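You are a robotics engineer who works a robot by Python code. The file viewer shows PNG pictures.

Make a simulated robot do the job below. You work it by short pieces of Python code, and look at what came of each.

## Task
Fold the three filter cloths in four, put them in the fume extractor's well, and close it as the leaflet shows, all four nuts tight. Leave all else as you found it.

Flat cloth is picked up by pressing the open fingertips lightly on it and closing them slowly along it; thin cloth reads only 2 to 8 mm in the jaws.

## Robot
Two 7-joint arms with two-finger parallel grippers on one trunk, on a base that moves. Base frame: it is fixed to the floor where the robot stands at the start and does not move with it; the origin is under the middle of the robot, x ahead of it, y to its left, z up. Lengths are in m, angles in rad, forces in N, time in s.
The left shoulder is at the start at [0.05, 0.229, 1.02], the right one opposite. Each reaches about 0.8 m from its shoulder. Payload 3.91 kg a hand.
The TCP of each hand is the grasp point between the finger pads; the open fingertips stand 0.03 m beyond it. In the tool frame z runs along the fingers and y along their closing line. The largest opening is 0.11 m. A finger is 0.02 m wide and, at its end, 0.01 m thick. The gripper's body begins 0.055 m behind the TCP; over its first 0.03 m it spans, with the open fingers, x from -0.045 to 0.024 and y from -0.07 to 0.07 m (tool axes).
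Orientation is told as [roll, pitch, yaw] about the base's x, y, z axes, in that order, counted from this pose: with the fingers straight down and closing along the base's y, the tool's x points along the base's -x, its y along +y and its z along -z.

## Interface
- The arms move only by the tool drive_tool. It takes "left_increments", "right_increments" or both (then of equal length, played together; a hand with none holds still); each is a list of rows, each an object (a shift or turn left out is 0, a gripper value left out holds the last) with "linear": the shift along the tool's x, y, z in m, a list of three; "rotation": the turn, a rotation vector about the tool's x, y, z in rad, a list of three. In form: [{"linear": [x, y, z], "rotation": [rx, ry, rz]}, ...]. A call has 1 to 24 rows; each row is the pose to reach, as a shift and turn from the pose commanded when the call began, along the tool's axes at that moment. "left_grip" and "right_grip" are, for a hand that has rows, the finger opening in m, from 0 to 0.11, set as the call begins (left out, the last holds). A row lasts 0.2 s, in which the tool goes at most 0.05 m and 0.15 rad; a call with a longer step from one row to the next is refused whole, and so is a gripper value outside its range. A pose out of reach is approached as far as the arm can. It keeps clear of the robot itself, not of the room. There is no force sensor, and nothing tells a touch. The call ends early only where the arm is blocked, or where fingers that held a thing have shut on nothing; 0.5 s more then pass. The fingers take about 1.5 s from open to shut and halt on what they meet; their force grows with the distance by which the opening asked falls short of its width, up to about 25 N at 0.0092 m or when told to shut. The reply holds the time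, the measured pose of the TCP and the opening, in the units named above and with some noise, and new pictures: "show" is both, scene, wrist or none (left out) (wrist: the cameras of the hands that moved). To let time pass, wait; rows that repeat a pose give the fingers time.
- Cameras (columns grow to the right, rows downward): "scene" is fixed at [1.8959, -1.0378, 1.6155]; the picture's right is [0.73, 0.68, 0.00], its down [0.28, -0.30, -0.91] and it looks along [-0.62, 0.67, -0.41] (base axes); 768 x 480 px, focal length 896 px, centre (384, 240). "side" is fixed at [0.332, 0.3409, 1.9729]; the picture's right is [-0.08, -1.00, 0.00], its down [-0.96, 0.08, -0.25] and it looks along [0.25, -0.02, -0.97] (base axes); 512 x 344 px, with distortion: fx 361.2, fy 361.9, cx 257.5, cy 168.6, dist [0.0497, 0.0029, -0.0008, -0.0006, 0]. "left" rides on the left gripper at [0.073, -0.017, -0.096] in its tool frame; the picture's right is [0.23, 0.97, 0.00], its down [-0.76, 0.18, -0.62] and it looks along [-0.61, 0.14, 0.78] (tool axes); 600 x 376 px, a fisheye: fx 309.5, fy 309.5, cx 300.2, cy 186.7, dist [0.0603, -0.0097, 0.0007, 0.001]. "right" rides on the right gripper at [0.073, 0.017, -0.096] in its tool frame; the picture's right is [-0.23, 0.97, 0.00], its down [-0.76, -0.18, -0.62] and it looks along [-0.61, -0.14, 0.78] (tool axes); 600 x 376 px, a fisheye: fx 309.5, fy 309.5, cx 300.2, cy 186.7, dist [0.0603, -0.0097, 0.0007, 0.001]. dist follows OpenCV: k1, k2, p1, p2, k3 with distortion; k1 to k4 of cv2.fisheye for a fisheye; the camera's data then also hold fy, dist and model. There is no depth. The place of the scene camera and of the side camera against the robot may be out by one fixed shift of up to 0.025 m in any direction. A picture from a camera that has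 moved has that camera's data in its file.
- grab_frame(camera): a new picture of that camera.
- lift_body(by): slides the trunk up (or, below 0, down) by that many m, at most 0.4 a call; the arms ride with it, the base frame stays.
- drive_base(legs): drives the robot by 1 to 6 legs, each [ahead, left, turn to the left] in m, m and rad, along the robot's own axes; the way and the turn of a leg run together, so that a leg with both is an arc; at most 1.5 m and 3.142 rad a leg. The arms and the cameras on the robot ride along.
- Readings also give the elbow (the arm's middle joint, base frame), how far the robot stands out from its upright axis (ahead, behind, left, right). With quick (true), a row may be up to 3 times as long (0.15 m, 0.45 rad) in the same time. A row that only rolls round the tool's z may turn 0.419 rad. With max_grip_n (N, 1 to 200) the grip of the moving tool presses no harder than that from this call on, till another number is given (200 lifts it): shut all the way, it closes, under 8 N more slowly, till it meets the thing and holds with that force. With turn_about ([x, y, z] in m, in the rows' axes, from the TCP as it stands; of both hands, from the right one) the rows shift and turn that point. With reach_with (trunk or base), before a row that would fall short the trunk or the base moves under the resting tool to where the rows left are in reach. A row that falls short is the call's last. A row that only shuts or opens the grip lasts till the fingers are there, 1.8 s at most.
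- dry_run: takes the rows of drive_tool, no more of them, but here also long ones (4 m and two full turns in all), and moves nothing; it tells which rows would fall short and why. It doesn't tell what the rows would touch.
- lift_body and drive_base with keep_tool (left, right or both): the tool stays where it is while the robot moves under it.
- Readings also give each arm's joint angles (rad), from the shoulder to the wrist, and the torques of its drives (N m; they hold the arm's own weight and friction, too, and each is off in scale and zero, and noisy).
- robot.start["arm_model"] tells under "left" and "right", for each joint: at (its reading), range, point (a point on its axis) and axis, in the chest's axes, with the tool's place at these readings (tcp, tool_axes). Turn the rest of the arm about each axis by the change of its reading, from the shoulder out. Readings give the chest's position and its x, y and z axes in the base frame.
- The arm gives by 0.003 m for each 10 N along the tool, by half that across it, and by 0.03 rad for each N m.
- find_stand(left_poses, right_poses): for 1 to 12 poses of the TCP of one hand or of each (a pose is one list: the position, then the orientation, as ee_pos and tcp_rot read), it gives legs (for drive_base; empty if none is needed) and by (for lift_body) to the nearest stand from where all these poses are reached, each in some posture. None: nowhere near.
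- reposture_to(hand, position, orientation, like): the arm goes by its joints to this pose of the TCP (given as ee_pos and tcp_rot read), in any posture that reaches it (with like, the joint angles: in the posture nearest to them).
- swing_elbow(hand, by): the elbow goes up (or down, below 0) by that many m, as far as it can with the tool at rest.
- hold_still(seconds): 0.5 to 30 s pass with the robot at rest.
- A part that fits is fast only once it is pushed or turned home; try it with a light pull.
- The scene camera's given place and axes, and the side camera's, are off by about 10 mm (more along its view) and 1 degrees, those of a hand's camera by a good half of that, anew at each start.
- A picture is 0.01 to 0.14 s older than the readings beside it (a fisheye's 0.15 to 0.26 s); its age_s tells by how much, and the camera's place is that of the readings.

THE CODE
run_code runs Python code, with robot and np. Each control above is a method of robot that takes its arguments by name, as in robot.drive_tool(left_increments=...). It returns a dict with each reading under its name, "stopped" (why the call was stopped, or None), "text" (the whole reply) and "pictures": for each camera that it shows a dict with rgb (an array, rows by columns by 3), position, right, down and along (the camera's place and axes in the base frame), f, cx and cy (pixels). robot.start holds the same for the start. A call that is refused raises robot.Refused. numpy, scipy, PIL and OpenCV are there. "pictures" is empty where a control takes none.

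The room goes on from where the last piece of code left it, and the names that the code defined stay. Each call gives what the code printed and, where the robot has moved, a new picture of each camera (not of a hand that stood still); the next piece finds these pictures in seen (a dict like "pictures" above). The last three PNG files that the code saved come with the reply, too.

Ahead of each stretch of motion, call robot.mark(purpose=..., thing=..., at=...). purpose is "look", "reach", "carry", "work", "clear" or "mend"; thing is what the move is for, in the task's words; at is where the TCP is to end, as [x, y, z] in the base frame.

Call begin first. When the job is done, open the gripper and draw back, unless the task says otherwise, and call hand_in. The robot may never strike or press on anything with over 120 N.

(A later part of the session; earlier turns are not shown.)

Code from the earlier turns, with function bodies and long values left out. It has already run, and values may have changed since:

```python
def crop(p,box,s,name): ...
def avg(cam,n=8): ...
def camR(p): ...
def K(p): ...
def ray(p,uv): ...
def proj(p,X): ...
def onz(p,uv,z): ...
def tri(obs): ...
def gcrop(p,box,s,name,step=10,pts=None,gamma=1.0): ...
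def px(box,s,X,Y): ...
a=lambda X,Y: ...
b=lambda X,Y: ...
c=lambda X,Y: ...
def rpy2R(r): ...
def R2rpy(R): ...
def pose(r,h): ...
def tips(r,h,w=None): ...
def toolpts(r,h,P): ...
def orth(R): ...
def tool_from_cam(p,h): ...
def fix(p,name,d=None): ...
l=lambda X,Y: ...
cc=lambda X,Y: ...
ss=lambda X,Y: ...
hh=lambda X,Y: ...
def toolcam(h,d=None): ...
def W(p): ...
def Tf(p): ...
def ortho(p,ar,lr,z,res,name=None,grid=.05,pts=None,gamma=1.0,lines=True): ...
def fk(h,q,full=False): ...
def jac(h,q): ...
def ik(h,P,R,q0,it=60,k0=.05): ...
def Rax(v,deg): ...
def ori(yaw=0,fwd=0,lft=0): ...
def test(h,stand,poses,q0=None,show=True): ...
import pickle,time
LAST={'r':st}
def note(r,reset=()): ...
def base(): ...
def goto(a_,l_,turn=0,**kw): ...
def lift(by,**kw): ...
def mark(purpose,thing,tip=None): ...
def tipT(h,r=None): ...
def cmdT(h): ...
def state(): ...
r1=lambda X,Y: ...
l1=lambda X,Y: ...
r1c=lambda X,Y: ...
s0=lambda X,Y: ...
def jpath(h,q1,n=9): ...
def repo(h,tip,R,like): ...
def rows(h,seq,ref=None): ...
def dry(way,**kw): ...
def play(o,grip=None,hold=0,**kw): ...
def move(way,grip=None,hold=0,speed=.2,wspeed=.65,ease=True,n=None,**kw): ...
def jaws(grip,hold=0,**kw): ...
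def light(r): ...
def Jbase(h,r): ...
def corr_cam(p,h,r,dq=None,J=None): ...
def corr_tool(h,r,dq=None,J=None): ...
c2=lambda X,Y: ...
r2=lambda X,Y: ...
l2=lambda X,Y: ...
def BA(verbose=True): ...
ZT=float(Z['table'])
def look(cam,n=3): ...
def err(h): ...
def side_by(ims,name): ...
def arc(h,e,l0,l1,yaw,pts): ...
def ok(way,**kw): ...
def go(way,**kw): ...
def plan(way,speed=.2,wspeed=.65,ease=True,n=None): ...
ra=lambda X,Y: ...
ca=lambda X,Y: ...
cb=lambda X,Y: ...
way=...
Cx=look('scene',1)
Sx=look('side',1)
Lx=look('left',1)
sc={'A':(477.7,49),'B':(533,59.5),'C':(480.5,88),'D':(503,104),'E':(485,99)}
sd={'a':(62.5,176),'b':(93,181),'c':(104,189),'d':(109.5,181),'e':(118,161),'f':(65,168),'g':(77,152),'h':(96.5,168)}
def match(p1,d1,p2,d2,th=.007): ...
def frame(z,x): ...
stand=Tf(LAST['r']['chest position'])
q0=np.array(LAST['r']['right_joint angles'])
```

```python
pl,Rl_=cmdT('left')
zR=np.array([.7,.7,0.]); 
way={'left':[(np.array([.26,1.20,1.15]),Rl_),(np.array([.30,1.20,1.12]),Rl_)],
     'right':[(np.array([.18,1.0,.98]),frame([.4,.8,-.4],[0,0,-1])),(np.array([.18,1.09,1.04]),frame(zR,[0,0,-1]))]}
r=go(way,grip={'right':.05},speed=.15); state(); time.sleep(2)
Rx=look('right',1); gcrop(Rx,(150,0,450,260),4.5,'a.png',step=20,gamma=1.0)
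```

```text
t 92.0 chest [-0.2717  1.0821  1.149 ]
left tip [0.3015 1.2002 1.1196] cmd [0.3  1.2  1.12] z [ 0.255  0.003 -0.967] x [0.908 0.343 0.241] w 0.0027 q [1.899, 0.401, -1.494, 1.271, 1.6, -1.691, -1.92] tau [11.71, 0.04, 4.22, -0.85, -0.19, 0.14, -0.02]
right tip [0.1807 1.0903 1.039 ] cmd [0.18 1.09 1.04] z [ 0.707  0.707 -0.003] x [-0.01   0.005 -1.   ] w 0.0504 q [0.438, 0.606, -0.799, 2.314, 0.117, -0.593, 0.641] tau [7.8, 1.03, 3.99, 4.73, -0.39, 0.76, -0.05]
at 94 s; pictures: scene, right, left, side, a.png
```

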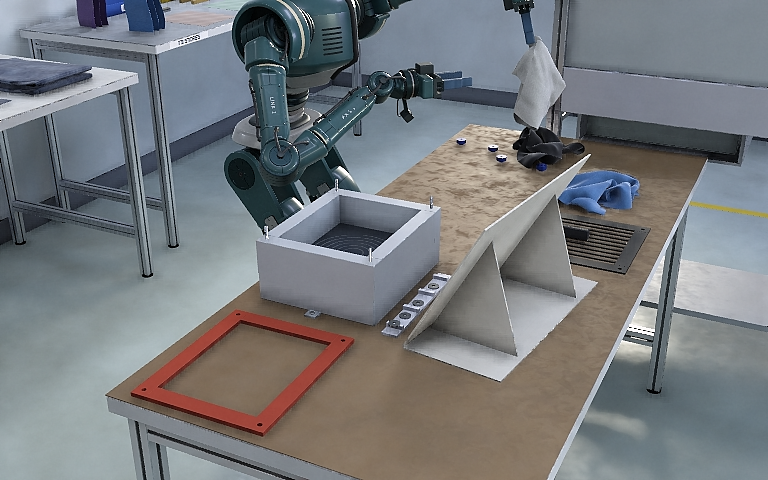

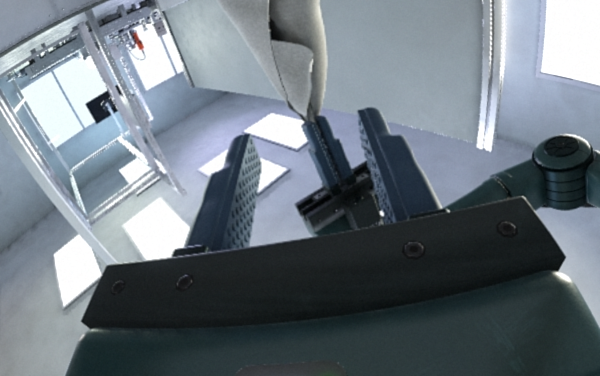

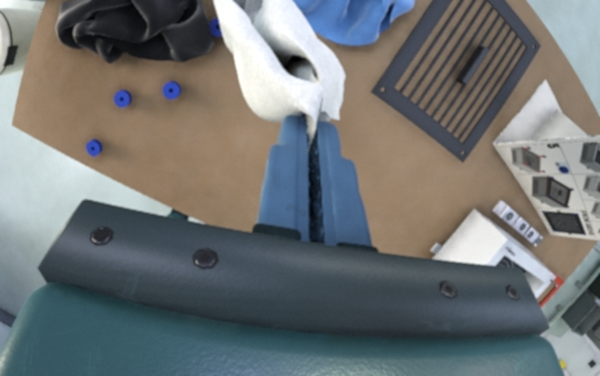

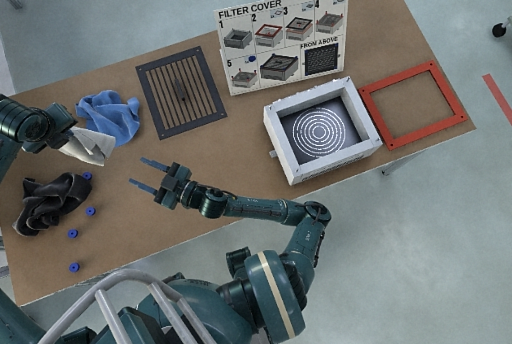

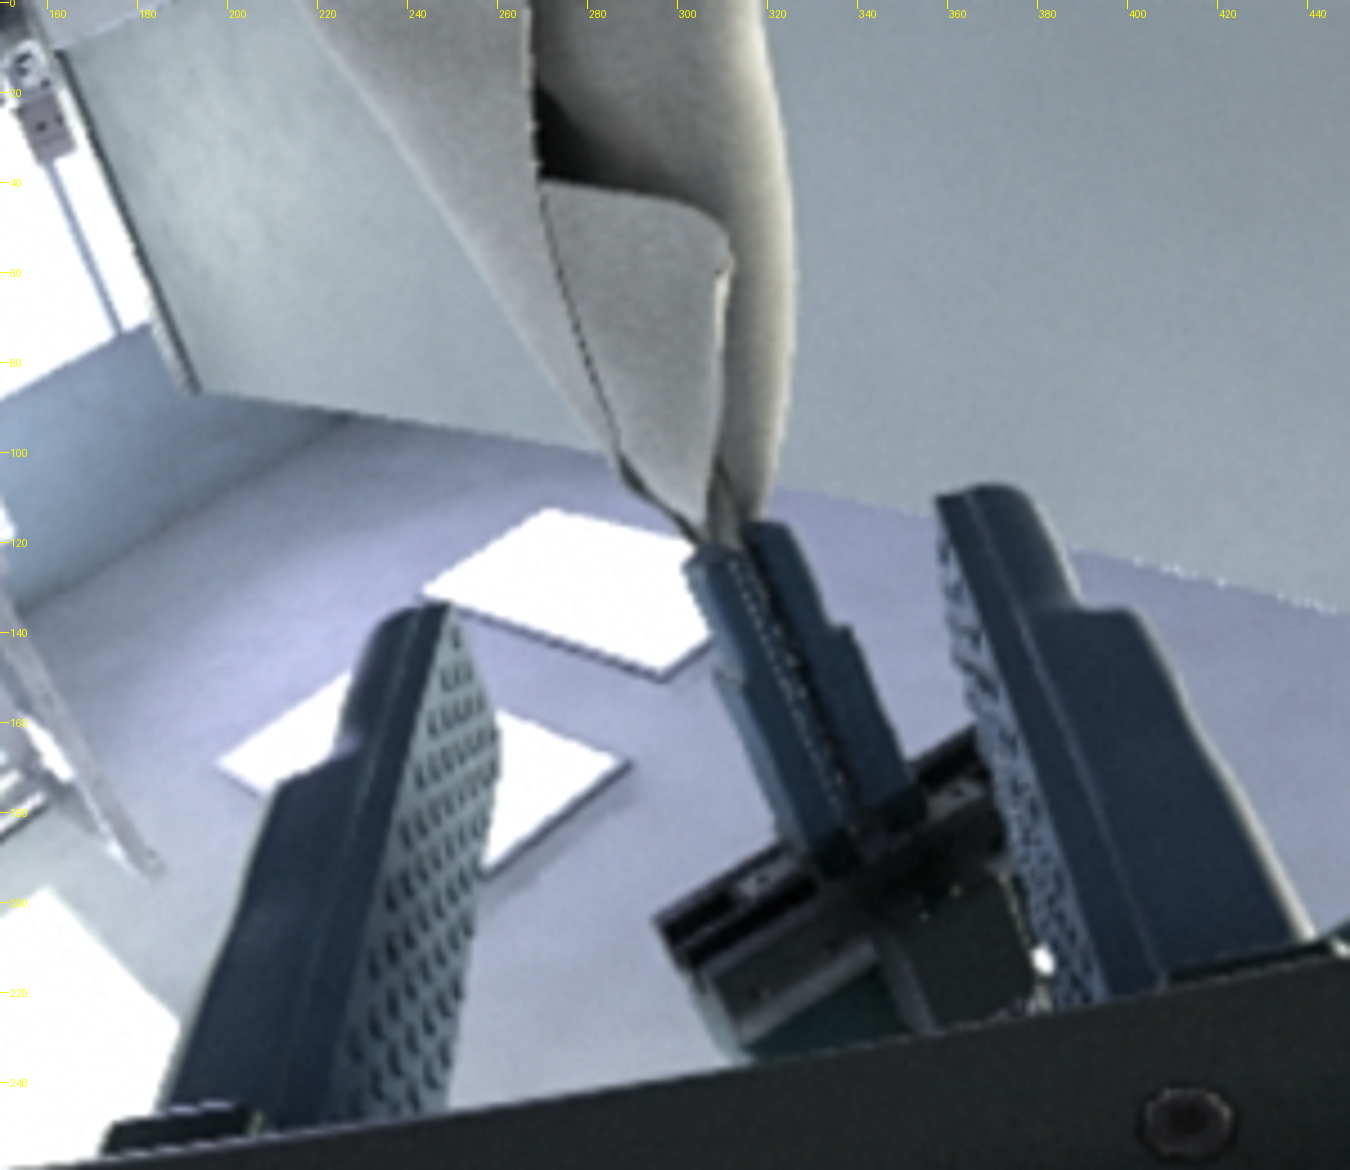

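```python
Cx=look('scene',1); Sx=look('side',1); Rx=look('right',1)
gcrop(Cx,(500,25,580,135),7,'t1.jpg'); gcrop(Sx,(50,110,130,180),10,'t2.jpg',gamma=1.4); side_by(['t1.jpg','t2.jpg'],'a.png')
gcrop(Rx,(240,0,340,130),8,'b.png',step=10)
```

```text
at 94 s; pictures: a.png, b.png
```

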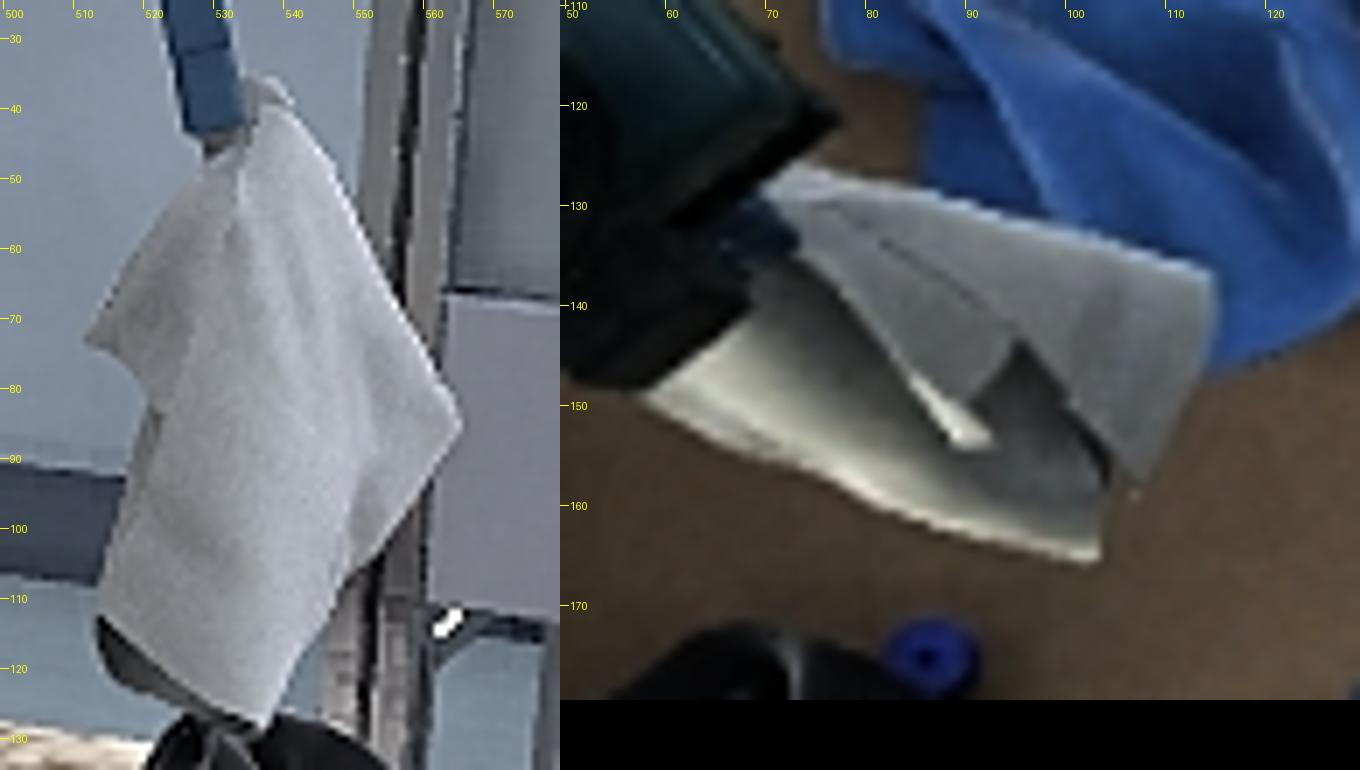

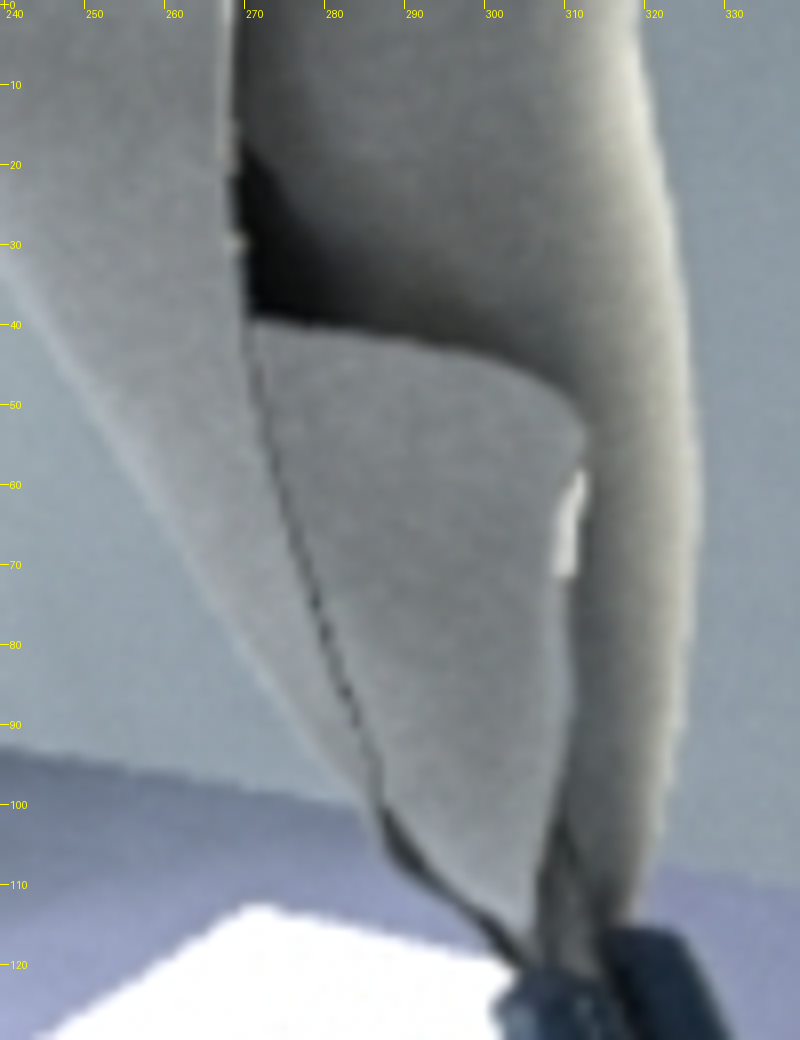

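```python
X,e=tri([(Cx,(511.3,73)),(Sx,(92.3,153.5)),(Rx,(309,59))]); A=Tf(X); print(A,e)
X,e=tri([(Sx,(92.3,153.5)),(Rx,(309,59))]); print(Tf(X),e)
X,e=tri([(Cx,(511.3,73)),(Rx,(309,59))]); print(Tf(X),e)
X,e=tri([(Sx,(95,143.5)),(Rx,(271,39))]); B=Tf(X); print(B,e)
X,e=tri([(Sx,(90,150)),(Rx,(305,46))]); print(Tf(X),e)
X,e=tri([(Sx,(103,165)),(Cx,(513,112))]); print('C',Tf(X),e)
J=tipT('left')[0]+err('left'); n=np.cross(A-J,B-J); n/=np.linalg.norm(n); print(J,n,err('right'))
```

```text
[0.2656 1.1794 1.0412] [0.0016, 0.0008, 0.0016]
[0.267  1.1801 1.0402] [0.0004, 0.0004]
[0.2651 1.1784 1.041 ] [0.0015, 0.0015]
[0.3006 1.1731 1.0197] [0.0, 0.0]
[0.2802 1.1877 1.0323] [0.0023, 0.0023]
C [0.2681 1.1948 0.9404] [0.001, 0.001]
[0.3005 1.199  1.1177] [-0.0154 -0.9667  0.2556] [ 0.0017 -0.0012  0.0042]
at 94 s; pictures: none, as the robot has not moved
```

```python
zR=np.array([.87,.5,0.]); zR/=np.linalg.norm(zR); RR_=frame(zR,[0,0,-1]); eR=err('right')
g=np.array([.266,1.178,1.043])-eR
mark('mend','white filter cloth',g+.02*zR)
r=go({'right':[(g-.03*zR,RR_),(g+.02*zR,RR_)]},grip=.03,speed=[.12,.06]); state()
Rx=look('right',1); gcrop(Rx,(220,0,400,200),5,'a.png',step=20)
```

```text
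t 97.1 chest [-0.2717  1.0821  1.1497]
left tip [0.3016 1.2003 1.1197] cmd [0.3  1.2  1.12] z [ 0.255  0.003 -0.967] x [0.908 0.343 0.241] w 0.0027 q [1.897, 0.401, -1.496, 1.271, 1.6, -1.689, -1.92] tau [11.71, -0.58, 4.11, -0.99, -0.19, 0.19, 0.0]
right tip [0.283  1.1891 1.0381] cmd [0.2817 1.1892 1.0388] z [ 0.868  0.497 -0.001] x [-0.003  0.002 -1.   ] w 0.0306 q [0.541, 0.028, -0.834, 1.836, -0.314, -0.75, 0.656] tau [10.6, -4.03, 2.62, 6.11, -0.39, 0.74, -0.02]
at 97 s; pictures: scene, right, side, a.png
```

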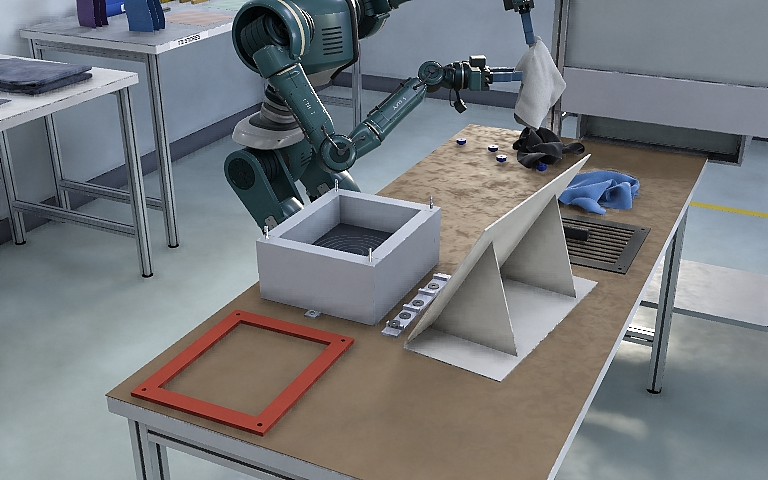

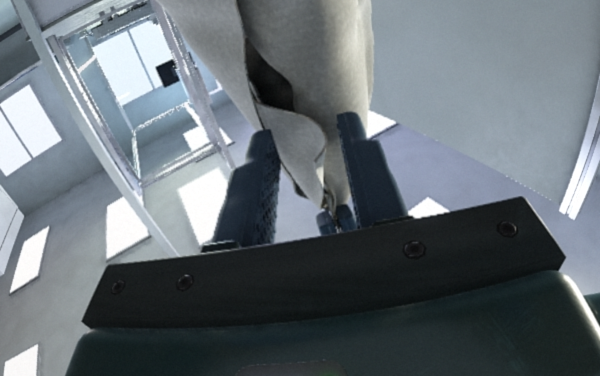

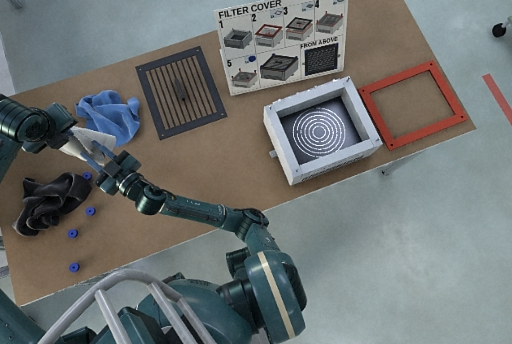

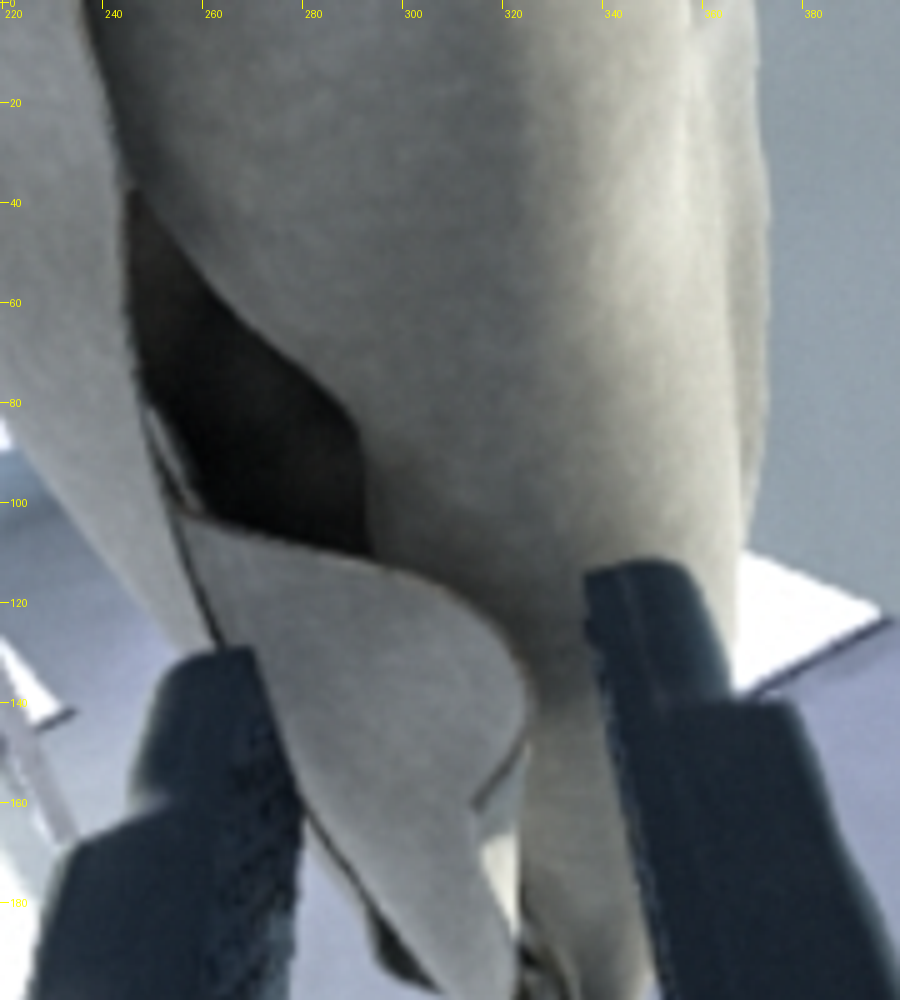

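```python
r=jaws({'right':0}); state(); print(Tf(r['right_elbow']))
Rx=look('right',1); gcrop(Rx,(220,0,400,200),5,'a.png',step=20)
```

```text
t 98.3 chest [-0.2717  1.0821  1.1497]
left tip [0.3016 1.2003 1.1197] cmd [0.3  1.2  1.12] z [ 0.255  0.003 -0.967] x [0.908 0.343 0.241] w 0.0027 q [1.897, 0.401, -1.496, 1.271, 1.6, -1.689, -1.92] tau [11.5, -0.53, 4.12, -1.0, -0.2, 0.18, -0.02]
right tip [0.283  1.1893 1.039 ] cmd [0.2817 1.1892 1.0388] z [ 0.868  0.497 -0.001] x [-0.003  0.003 -1.   ] w 0.0018 q [0.543, 0.028, -0.834, 1.838, -0.312, -0.754, 0.654] tau [10.67, -4.01, 2.68, 5.96, -0.39, 0.75, -0.02]
[-0.0489  0.8599  0.8912]
at 99 s; pictures: scene, right, side, a.png
```

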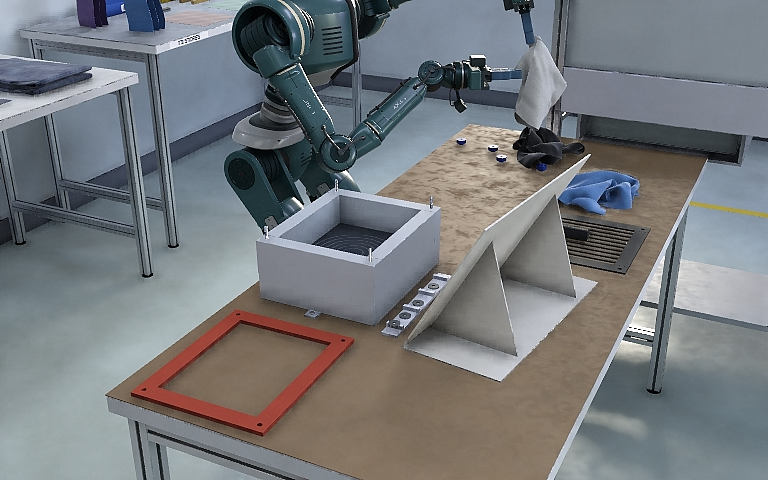

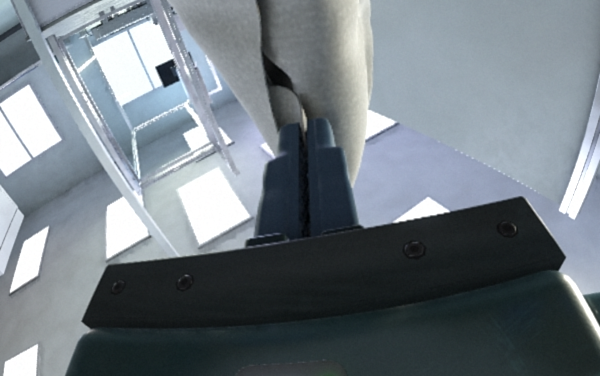

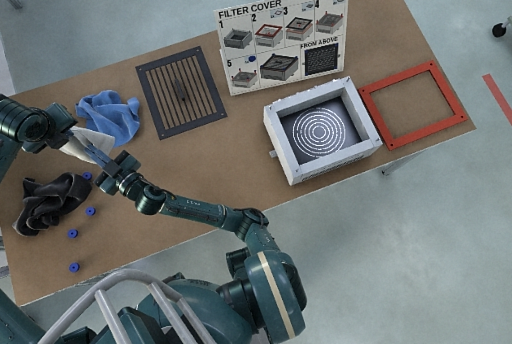

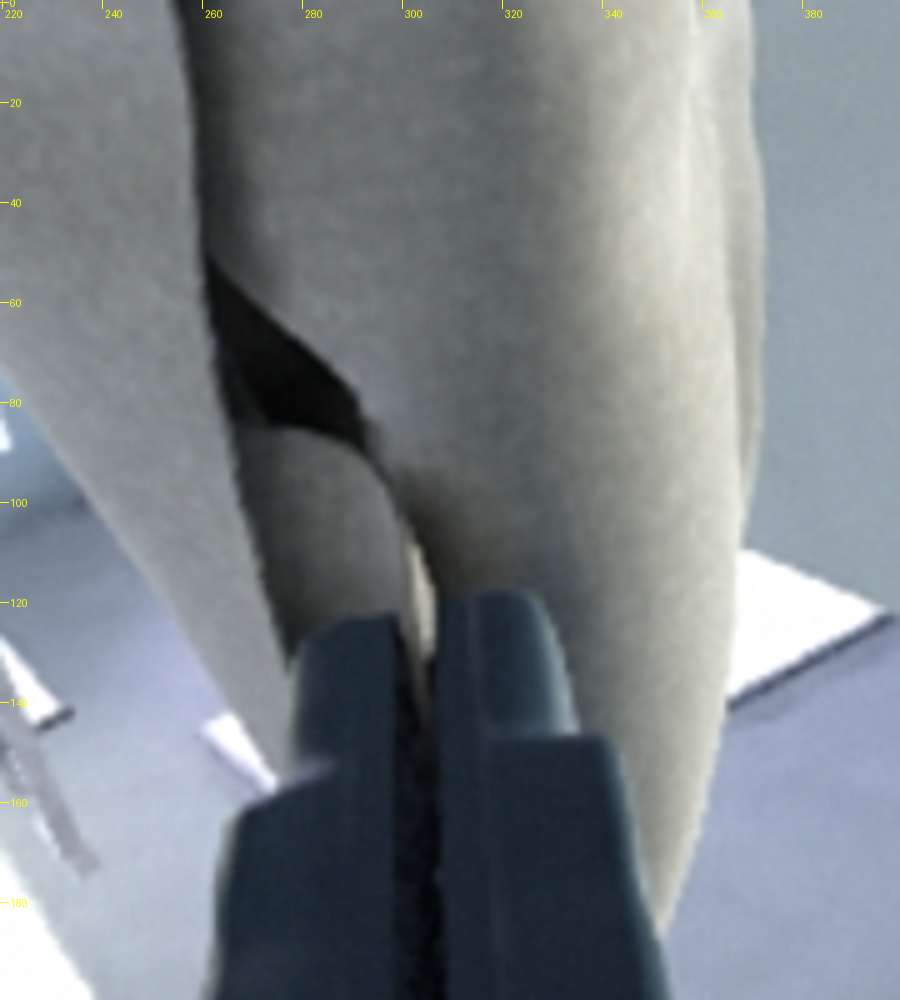

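```python
pl,Rl_=cmdT('left'); pr,Rr_=cmdT('right')
way={'left':[(pl+[-.002,.002,.012],Rl_),(pl+[-.03,.06,.03],ori(-140,12)),(np.array([.22,1.33,1.08]),frame([.3,-.35,-.85],[-.3,1,0])),(np.array([.17,1.27,.97]),frame([.5,-.85,-.1],[0,0,-1]))],
     'right':[(pr+[0,-.002,.01],Rr_),(pr+[0,-.05,.04],frame([.85,.5,-.1],[0,0,-1])),(np.array([.27,1.08,1.19]),frame([.7,.55,-.35],[0,0,-1])),(np.array([.26,1.06,1.28]),frame([.6,.55,-.5],[0,0,-1]))]}
mark('mend','white filter cloth',way['right'][-1][0])
r=go(way,grip={'left':.05},speed=[.02,.12,.2,.2]); state(); time.sleep(2)
Cx=look('scene',1); gcrop(Cx,(420,0,560,210),5.5,'b.png')
```

```text
t 105.7 chest [-0.2718  1.082   1.1491]
left tip [0.1711 1.2697 0.9699] cmd [0.17 1.27 0.97] z [ 0.509 -0.854 -0.107] x [-0.051  0.094 -0.994] w 0.0498 q [-0.052, 1.122, -0.216, 2.039, 2.452, -0.531, -1.44] tau [4.62, 9.14, 3.93, 1.88, 0.32, 0.14, 0.0]
right tip [0.2613 1.0588 1.2801] cmd [0.26 1.06 1.28] z [ 0.626  0.578 -0.524] x [-0.392 -0.348 -0.852] w 0.0018 q [1.461, 0.237, -0.489, 1.707, 1.026, -1.705, 0.325] tau [13.62, 0.44, 3.67, 1.46, -0.32, 0.91, 0.0]
at 108 s; pictures: scene, right, left, side, b.png
```

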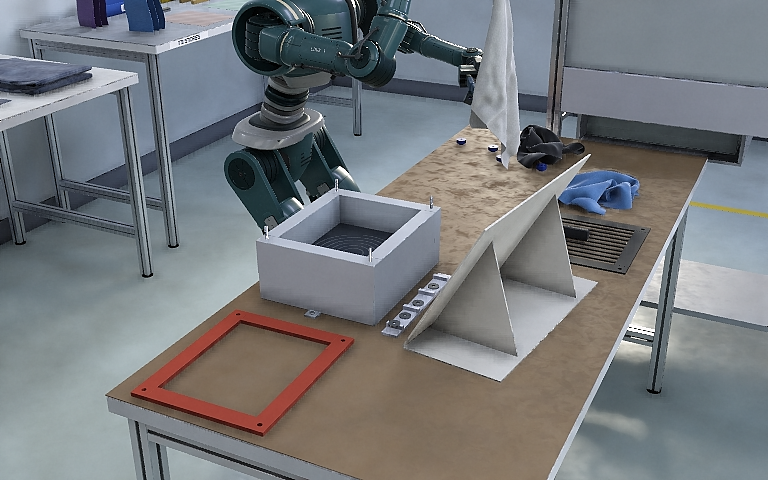

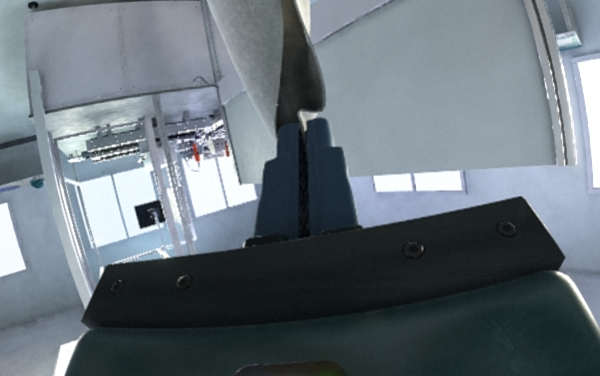

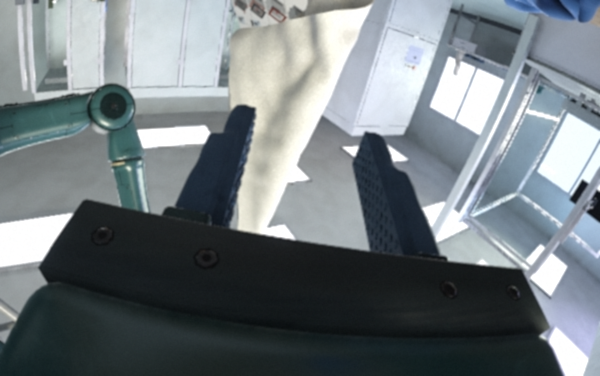

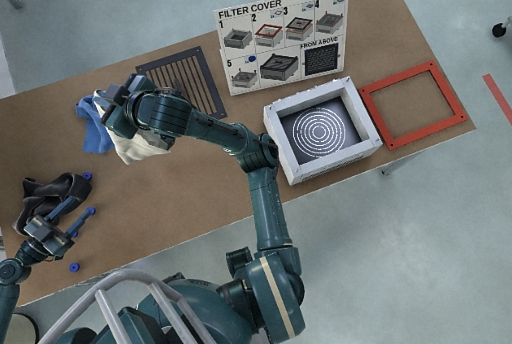

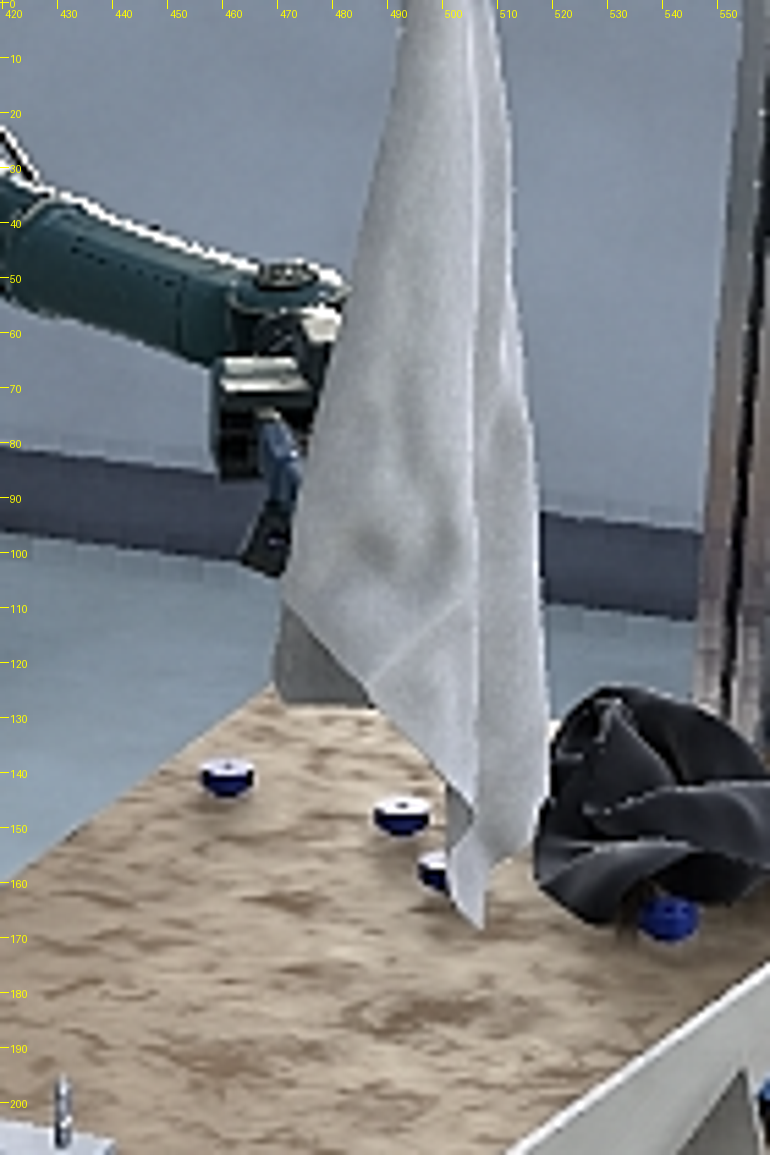

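```python
Cx=look('scene',1); Sx=look('side',1); Lx=look('left',1)
gcrop(Cx,(455,40,535,180),6,'t1.jpg'); gcrop(Sx,(85,85,180,175),9,'t2.jpg',gamma=1.4); side_by(['t1.jpg','t2.jpg'],'a.png')
gcrop(Lx,(200,0,420,240),4.5,'b.png',step=20,gamma=1.8)
```

```text
at 108 s; pictures: a.png, b.png
```

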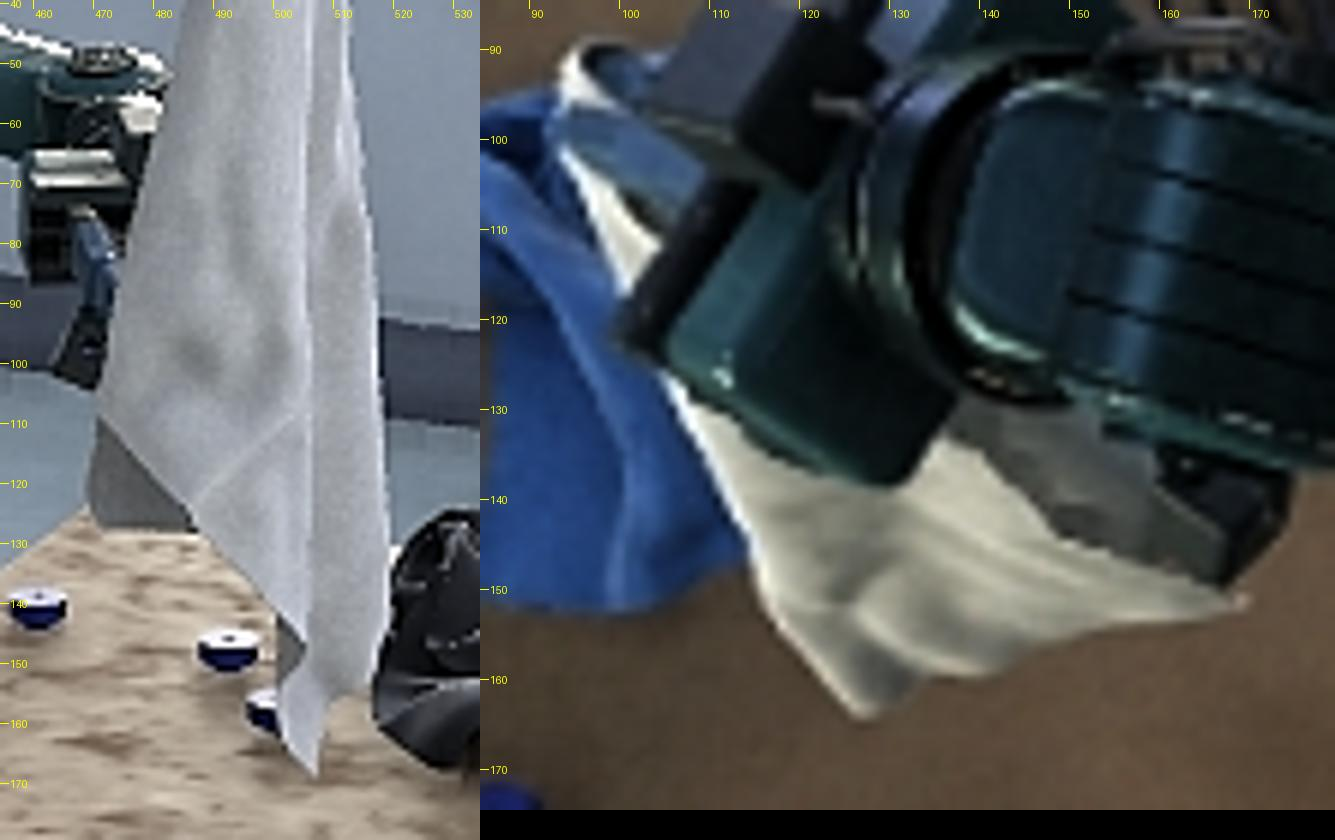

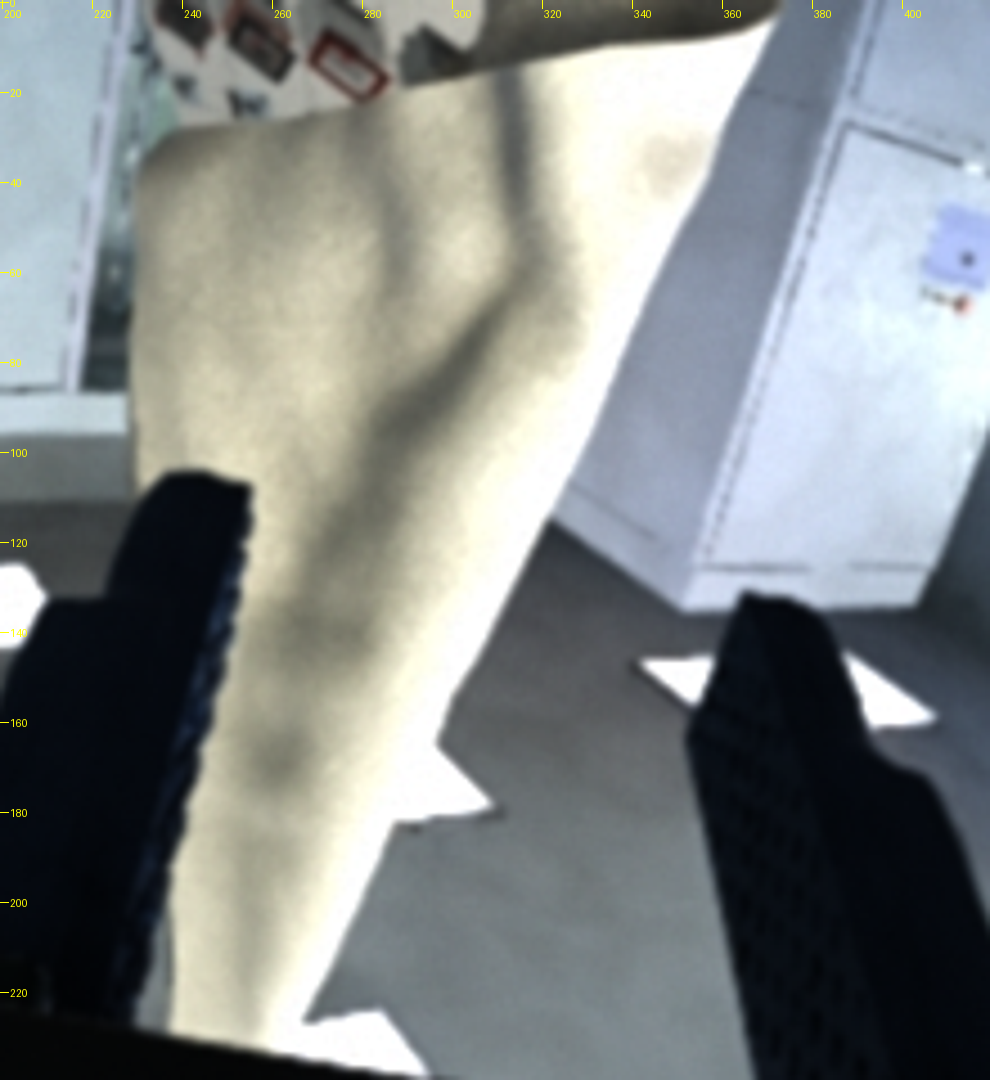

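```python
J=tipT('right')[0]+err('right')
for n,ob in dict(P1=[(Cx,(470.6,109)),(Sx,(170,151))],P2=[(Cx,(470,126.5)),(Lx,(233,33)),(Sx,(127,164))],P2b=[(Cx,(470,126.5)),(Lx,(233,33))],P2c=[(Sx,(127,164)),(Lx,(233,33))],P2d=[(Sx,(140,159)),(Lx,(233,33))],P2e=[(Sx,(140,159)),(Cx,(470,126.5))]).items():
    X,e=tri(ob); print(n,Tf(X),e,np.linalg.norm(Tf(X)-J))
for z in (.90,.92,.94): print(z,[Tf(onz(Lx,u,z)).round(3) for u in((233,33),(290,18),(372,3))])
```

```text
P1 [0.224  0.9992 0.9928] [0.0066, 0.0066] 0.3004568886498211
P2 [0.2075 1.1073 0.9432] [0.0276, 0.019, 0.0387] 0.349597691336653
P2b [0.2419 0.9666 0.9652] [0.0008, 0.0008] 0.33327045957724666
P2c [0.2116 1.1129 0.9589] [0.0265, 0.0265] 0.33444420717444046
P2d [0.2185 1.0777 0.9601] [0.0199, 0.0199] 0.3283965293931604
P2e [0.2234 1.0786 0.9405] [0.0234, 0.0234] 0.3472744784920342
0.9 [array([0.045, 1.485, 0.9  ]), array([-0.084,  1.671,  0.9  ]), array([0.231, 1.22 , 0.9  ])]
0.92 [array([0.105, 1.326, 0.92 ]), array([0.163, 1.244, 0.92 ]), array([0.023, 1.443, 0.92 ])]
0.94 [array([0.165, 1.167, 0.94 ]), array([0.409, 0.816, 0.94 ]), array([-0.184,  1.665,  0.94 ])]
at 108 s; pictures: none, as the robot has not moved
```

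```python
stand=Tf(LAST['r']['chest position']); q0=np.array(LAST['r']['right_joint angles'])
for dz in (0,.12):
    print(dz); test('right',stand+[0,0,dz],[([.28,1.03,1.25],ori(0,25,10)),([.30,1.02,1.24],ori(-55,25,0)),([.25,1.0,1.24],ori(-90,25,10))],q0)
way={'right':[(np.array([.28,1.04,1.26]),ori(0,35,20)),(np.array([.30,1.02,1.24]),ori(-65,30,10))]}
print(ok(way))
```

```text
0
right [0.28 1.03 1.25] err 0.0000 [ 2.12  0.31 -1.44  1.21  1.71 -1.64  0.99] elbow [0.03 0.78 1.31]
right [0.3  1.02 1.24] err 0.0000 [ 2.18  0.22 -1.6   1.08  1.71 -1.66  1.82] elbow [0.03 0.81 1.32]
right [0.25 1.   1.24] err 0.0000 [ 2.23  0.46 -1.59  1.42  1.84 -1.55  2.61] elbow [0.   0.73 1.32]
0.12
right [0.28 1.03 1.25] err 0.0000 [ 1.87  0.43 -1.41  1.53  1.51 -1.52  1.16] elbow [0.05 0.74 1.36]
right [0.3  1.02 1.24] err 0.0000 [ 1.97  0.34 -1.6   1.41  1.54 -1.53  2.03] elbow [0.05 0.77 1.38]
right [0.25 1.   1.24] err 0.0000 [ 1.96  0.58 -1.54  1.72  1.6  -1.44  2.78] elbow [0.03 0.7  1.37]
True
at 108 s; pictures: scene, side
```

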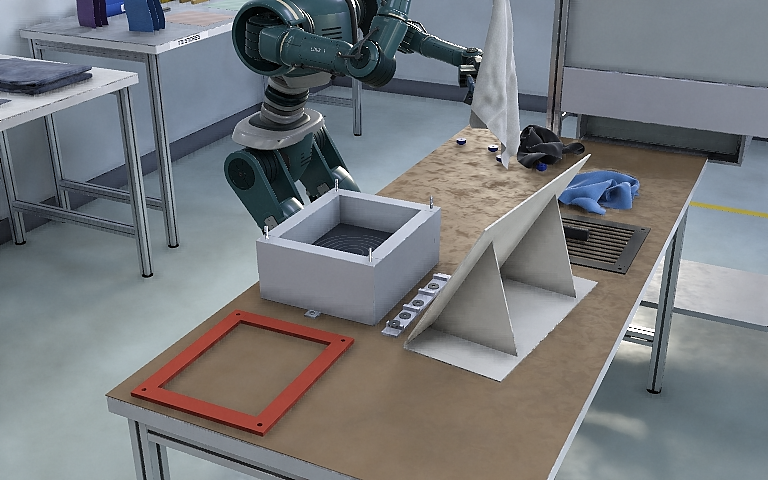

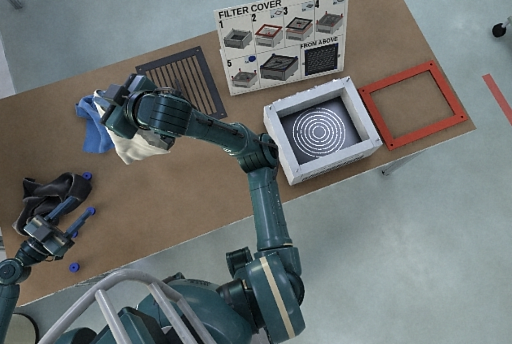

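```python
pl,Rl_=cmdT('left')
way={'right':[(np.array([.28,1.05,1.27]),ori(-10,35,20)),(np.array([.30,1.04,1.26]),ori(-80,30,10))],
     'left':[(np.array([.165,1.255,.95]),frame([.58,-.8,-.1],[0,0,-1])),(np.array([.16,1.23,.93]),frame([.65,-.75,-.1],[0,0,-1]))]}
r=go(way,speed=.15,wspeed=.6); state(); time.sleep(2.2)
```

```text
t 112.1 chest [-0.2717  1.082   1.1493]
left tip [0.1609 1.2299 0.9298] cmd [0.16 1.23 0.93] z [ 0.652 -0.751 -0.103] x [-0.067  0.077 -0.995] w 0.0498 q [-0.089, 1.058, -0.41, 2.166, 2.286, -0.148, -1.431] tau [3.28, 6.9, 3.57, 2.69, 0.1, 0.02, -0.07]
right tip [0.3024 1.0387 1.2593] cmd [0.3  1.04 1.26] z [ 0.495  0.156 -0.855] x [-0.154  0.984  0.091] w 0.0018 q [1.864, 0.182, -0.958, 1.159, 1.211, -1.857, 2.332] tau [14.46, 1.07, 4.68, 0.91, -0.17, 0.54, 0.04]
at 112 s; pictures: scene, right, left, side
```

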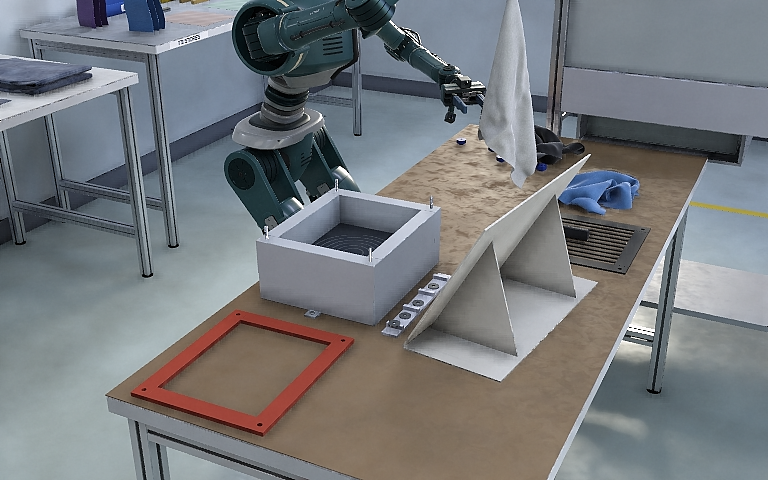

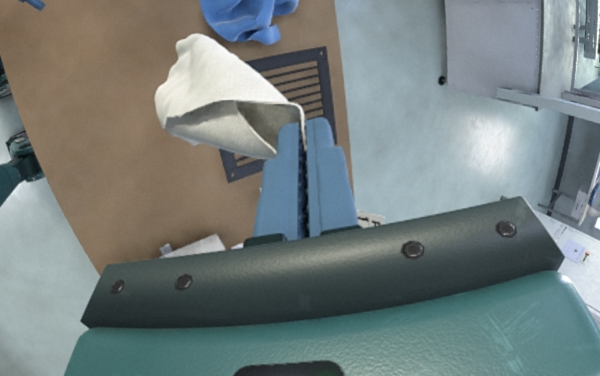

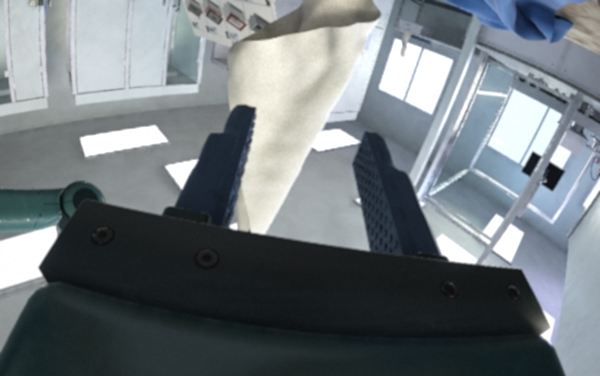

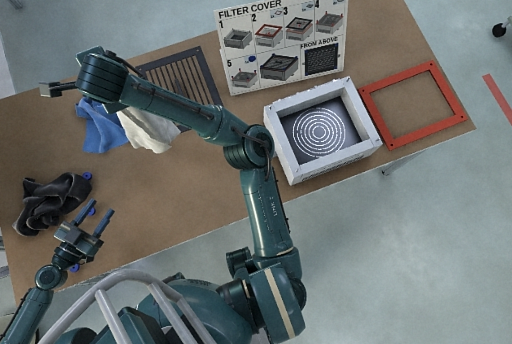

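```python
time.sleep(2)
Cx=look('scene',1); Sx=look('side',1); Lx=look('left',1)
gcrop(Cx,(470,50,550,190),6,'t1.jpg'); gcrop(Sx,(85,85,180,175),9,'t2.jpg',gamma=1.4); side_by(['t1.jpg','t2.jpg'],'a.png')
gcrop(Lx,(200,0,420,240),4.5,'b.png',step=20,gamma=1.8)
```

```text
at 114 s; pictures: a.png, b.png
```

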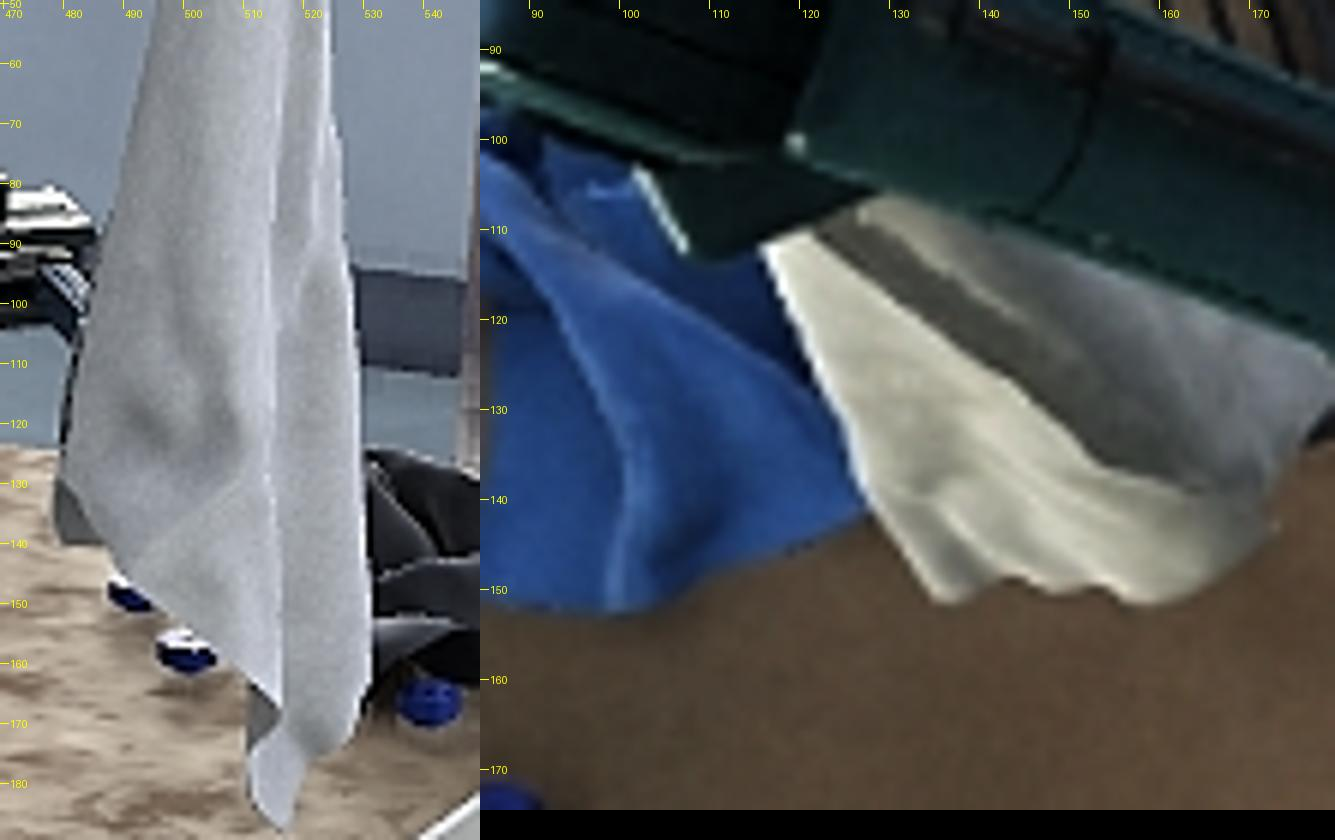

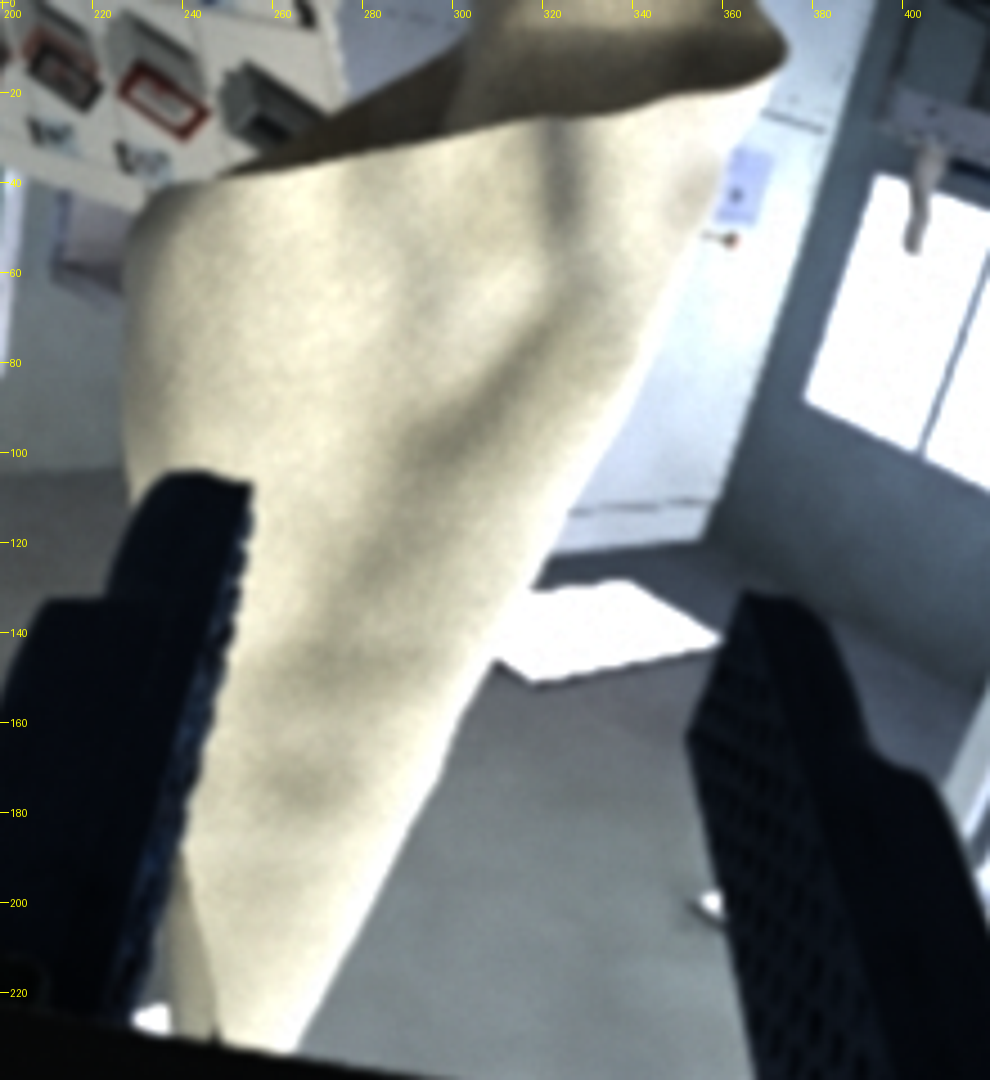

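```python
way={'right':[(np.array([.29,1.12,1.245]),ori(-80,28,14)),(np.array([.27,1.11,1.19]),ori(-80,25,15)),(np.array([.22,1.02,1.05]),ori(-80,20,18)),(np.array([.17,.92,.93]),ori(-80,15,20)),(np.array([.13,.83,.85]),ori(-80,12,22))],
     'left':[(np.array([.135,1.29,.935]),frame([.55,-.65,-.5],[-.3,.4,-.8])),(np.array([.13,1.30,.93]),frame([.45,-.5,-.7],[-.3,.6,-.6])),(np.array([.13,1.29,.915]),ori(-70,15,-15)),(np.array([.13,1.25,.90]),ori(-85,5,-5)),(np.array([.13,1.22,.88]),ori(-90,0,0))]}
r=go(way,speed=.15); state()
Sx=look('side',2); ortho(Sx,(-.05,.45),(.7,1.4),ZT+.005,.0006,'b.png')
Lx=look('left',1); ortho(Lx,(.0,.4),(.85,1.35),ZT+.005,.0004,'a.png',gamma=1.5)
```

```text
t 118.8 chest [-0.2717  1.0821  1.1488]
left tip [0.1307 1.22   0.8795] cmd [0.13 1.22 0.88] z [-0.002  0.004 -1.   ] x [0.    1.    0.004] w 0.0498 q [1.126, 0.668, -1.208, 1.979, 1.279, -1.775, -0.356] tau [9.0, 0.37, 4.27, 0.99, 0.03, -0.12, -0.02]
right tip [0.13 0.83 0.85] cmd [0.13 0.83 0.85] z [ 0.199  0.369 -0.908] x [-0.167  0.926  0.339] w 0.0018 q [0.609, 1.269, -0.833, 2.096, 1.412, -1.119, 2.136] tau [8.16, 6.58, 5.61, 2.43, 0.12, 0.27, 0.04]
at 119 s; pictures: scene, right, left, side, b.png, a.png
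```

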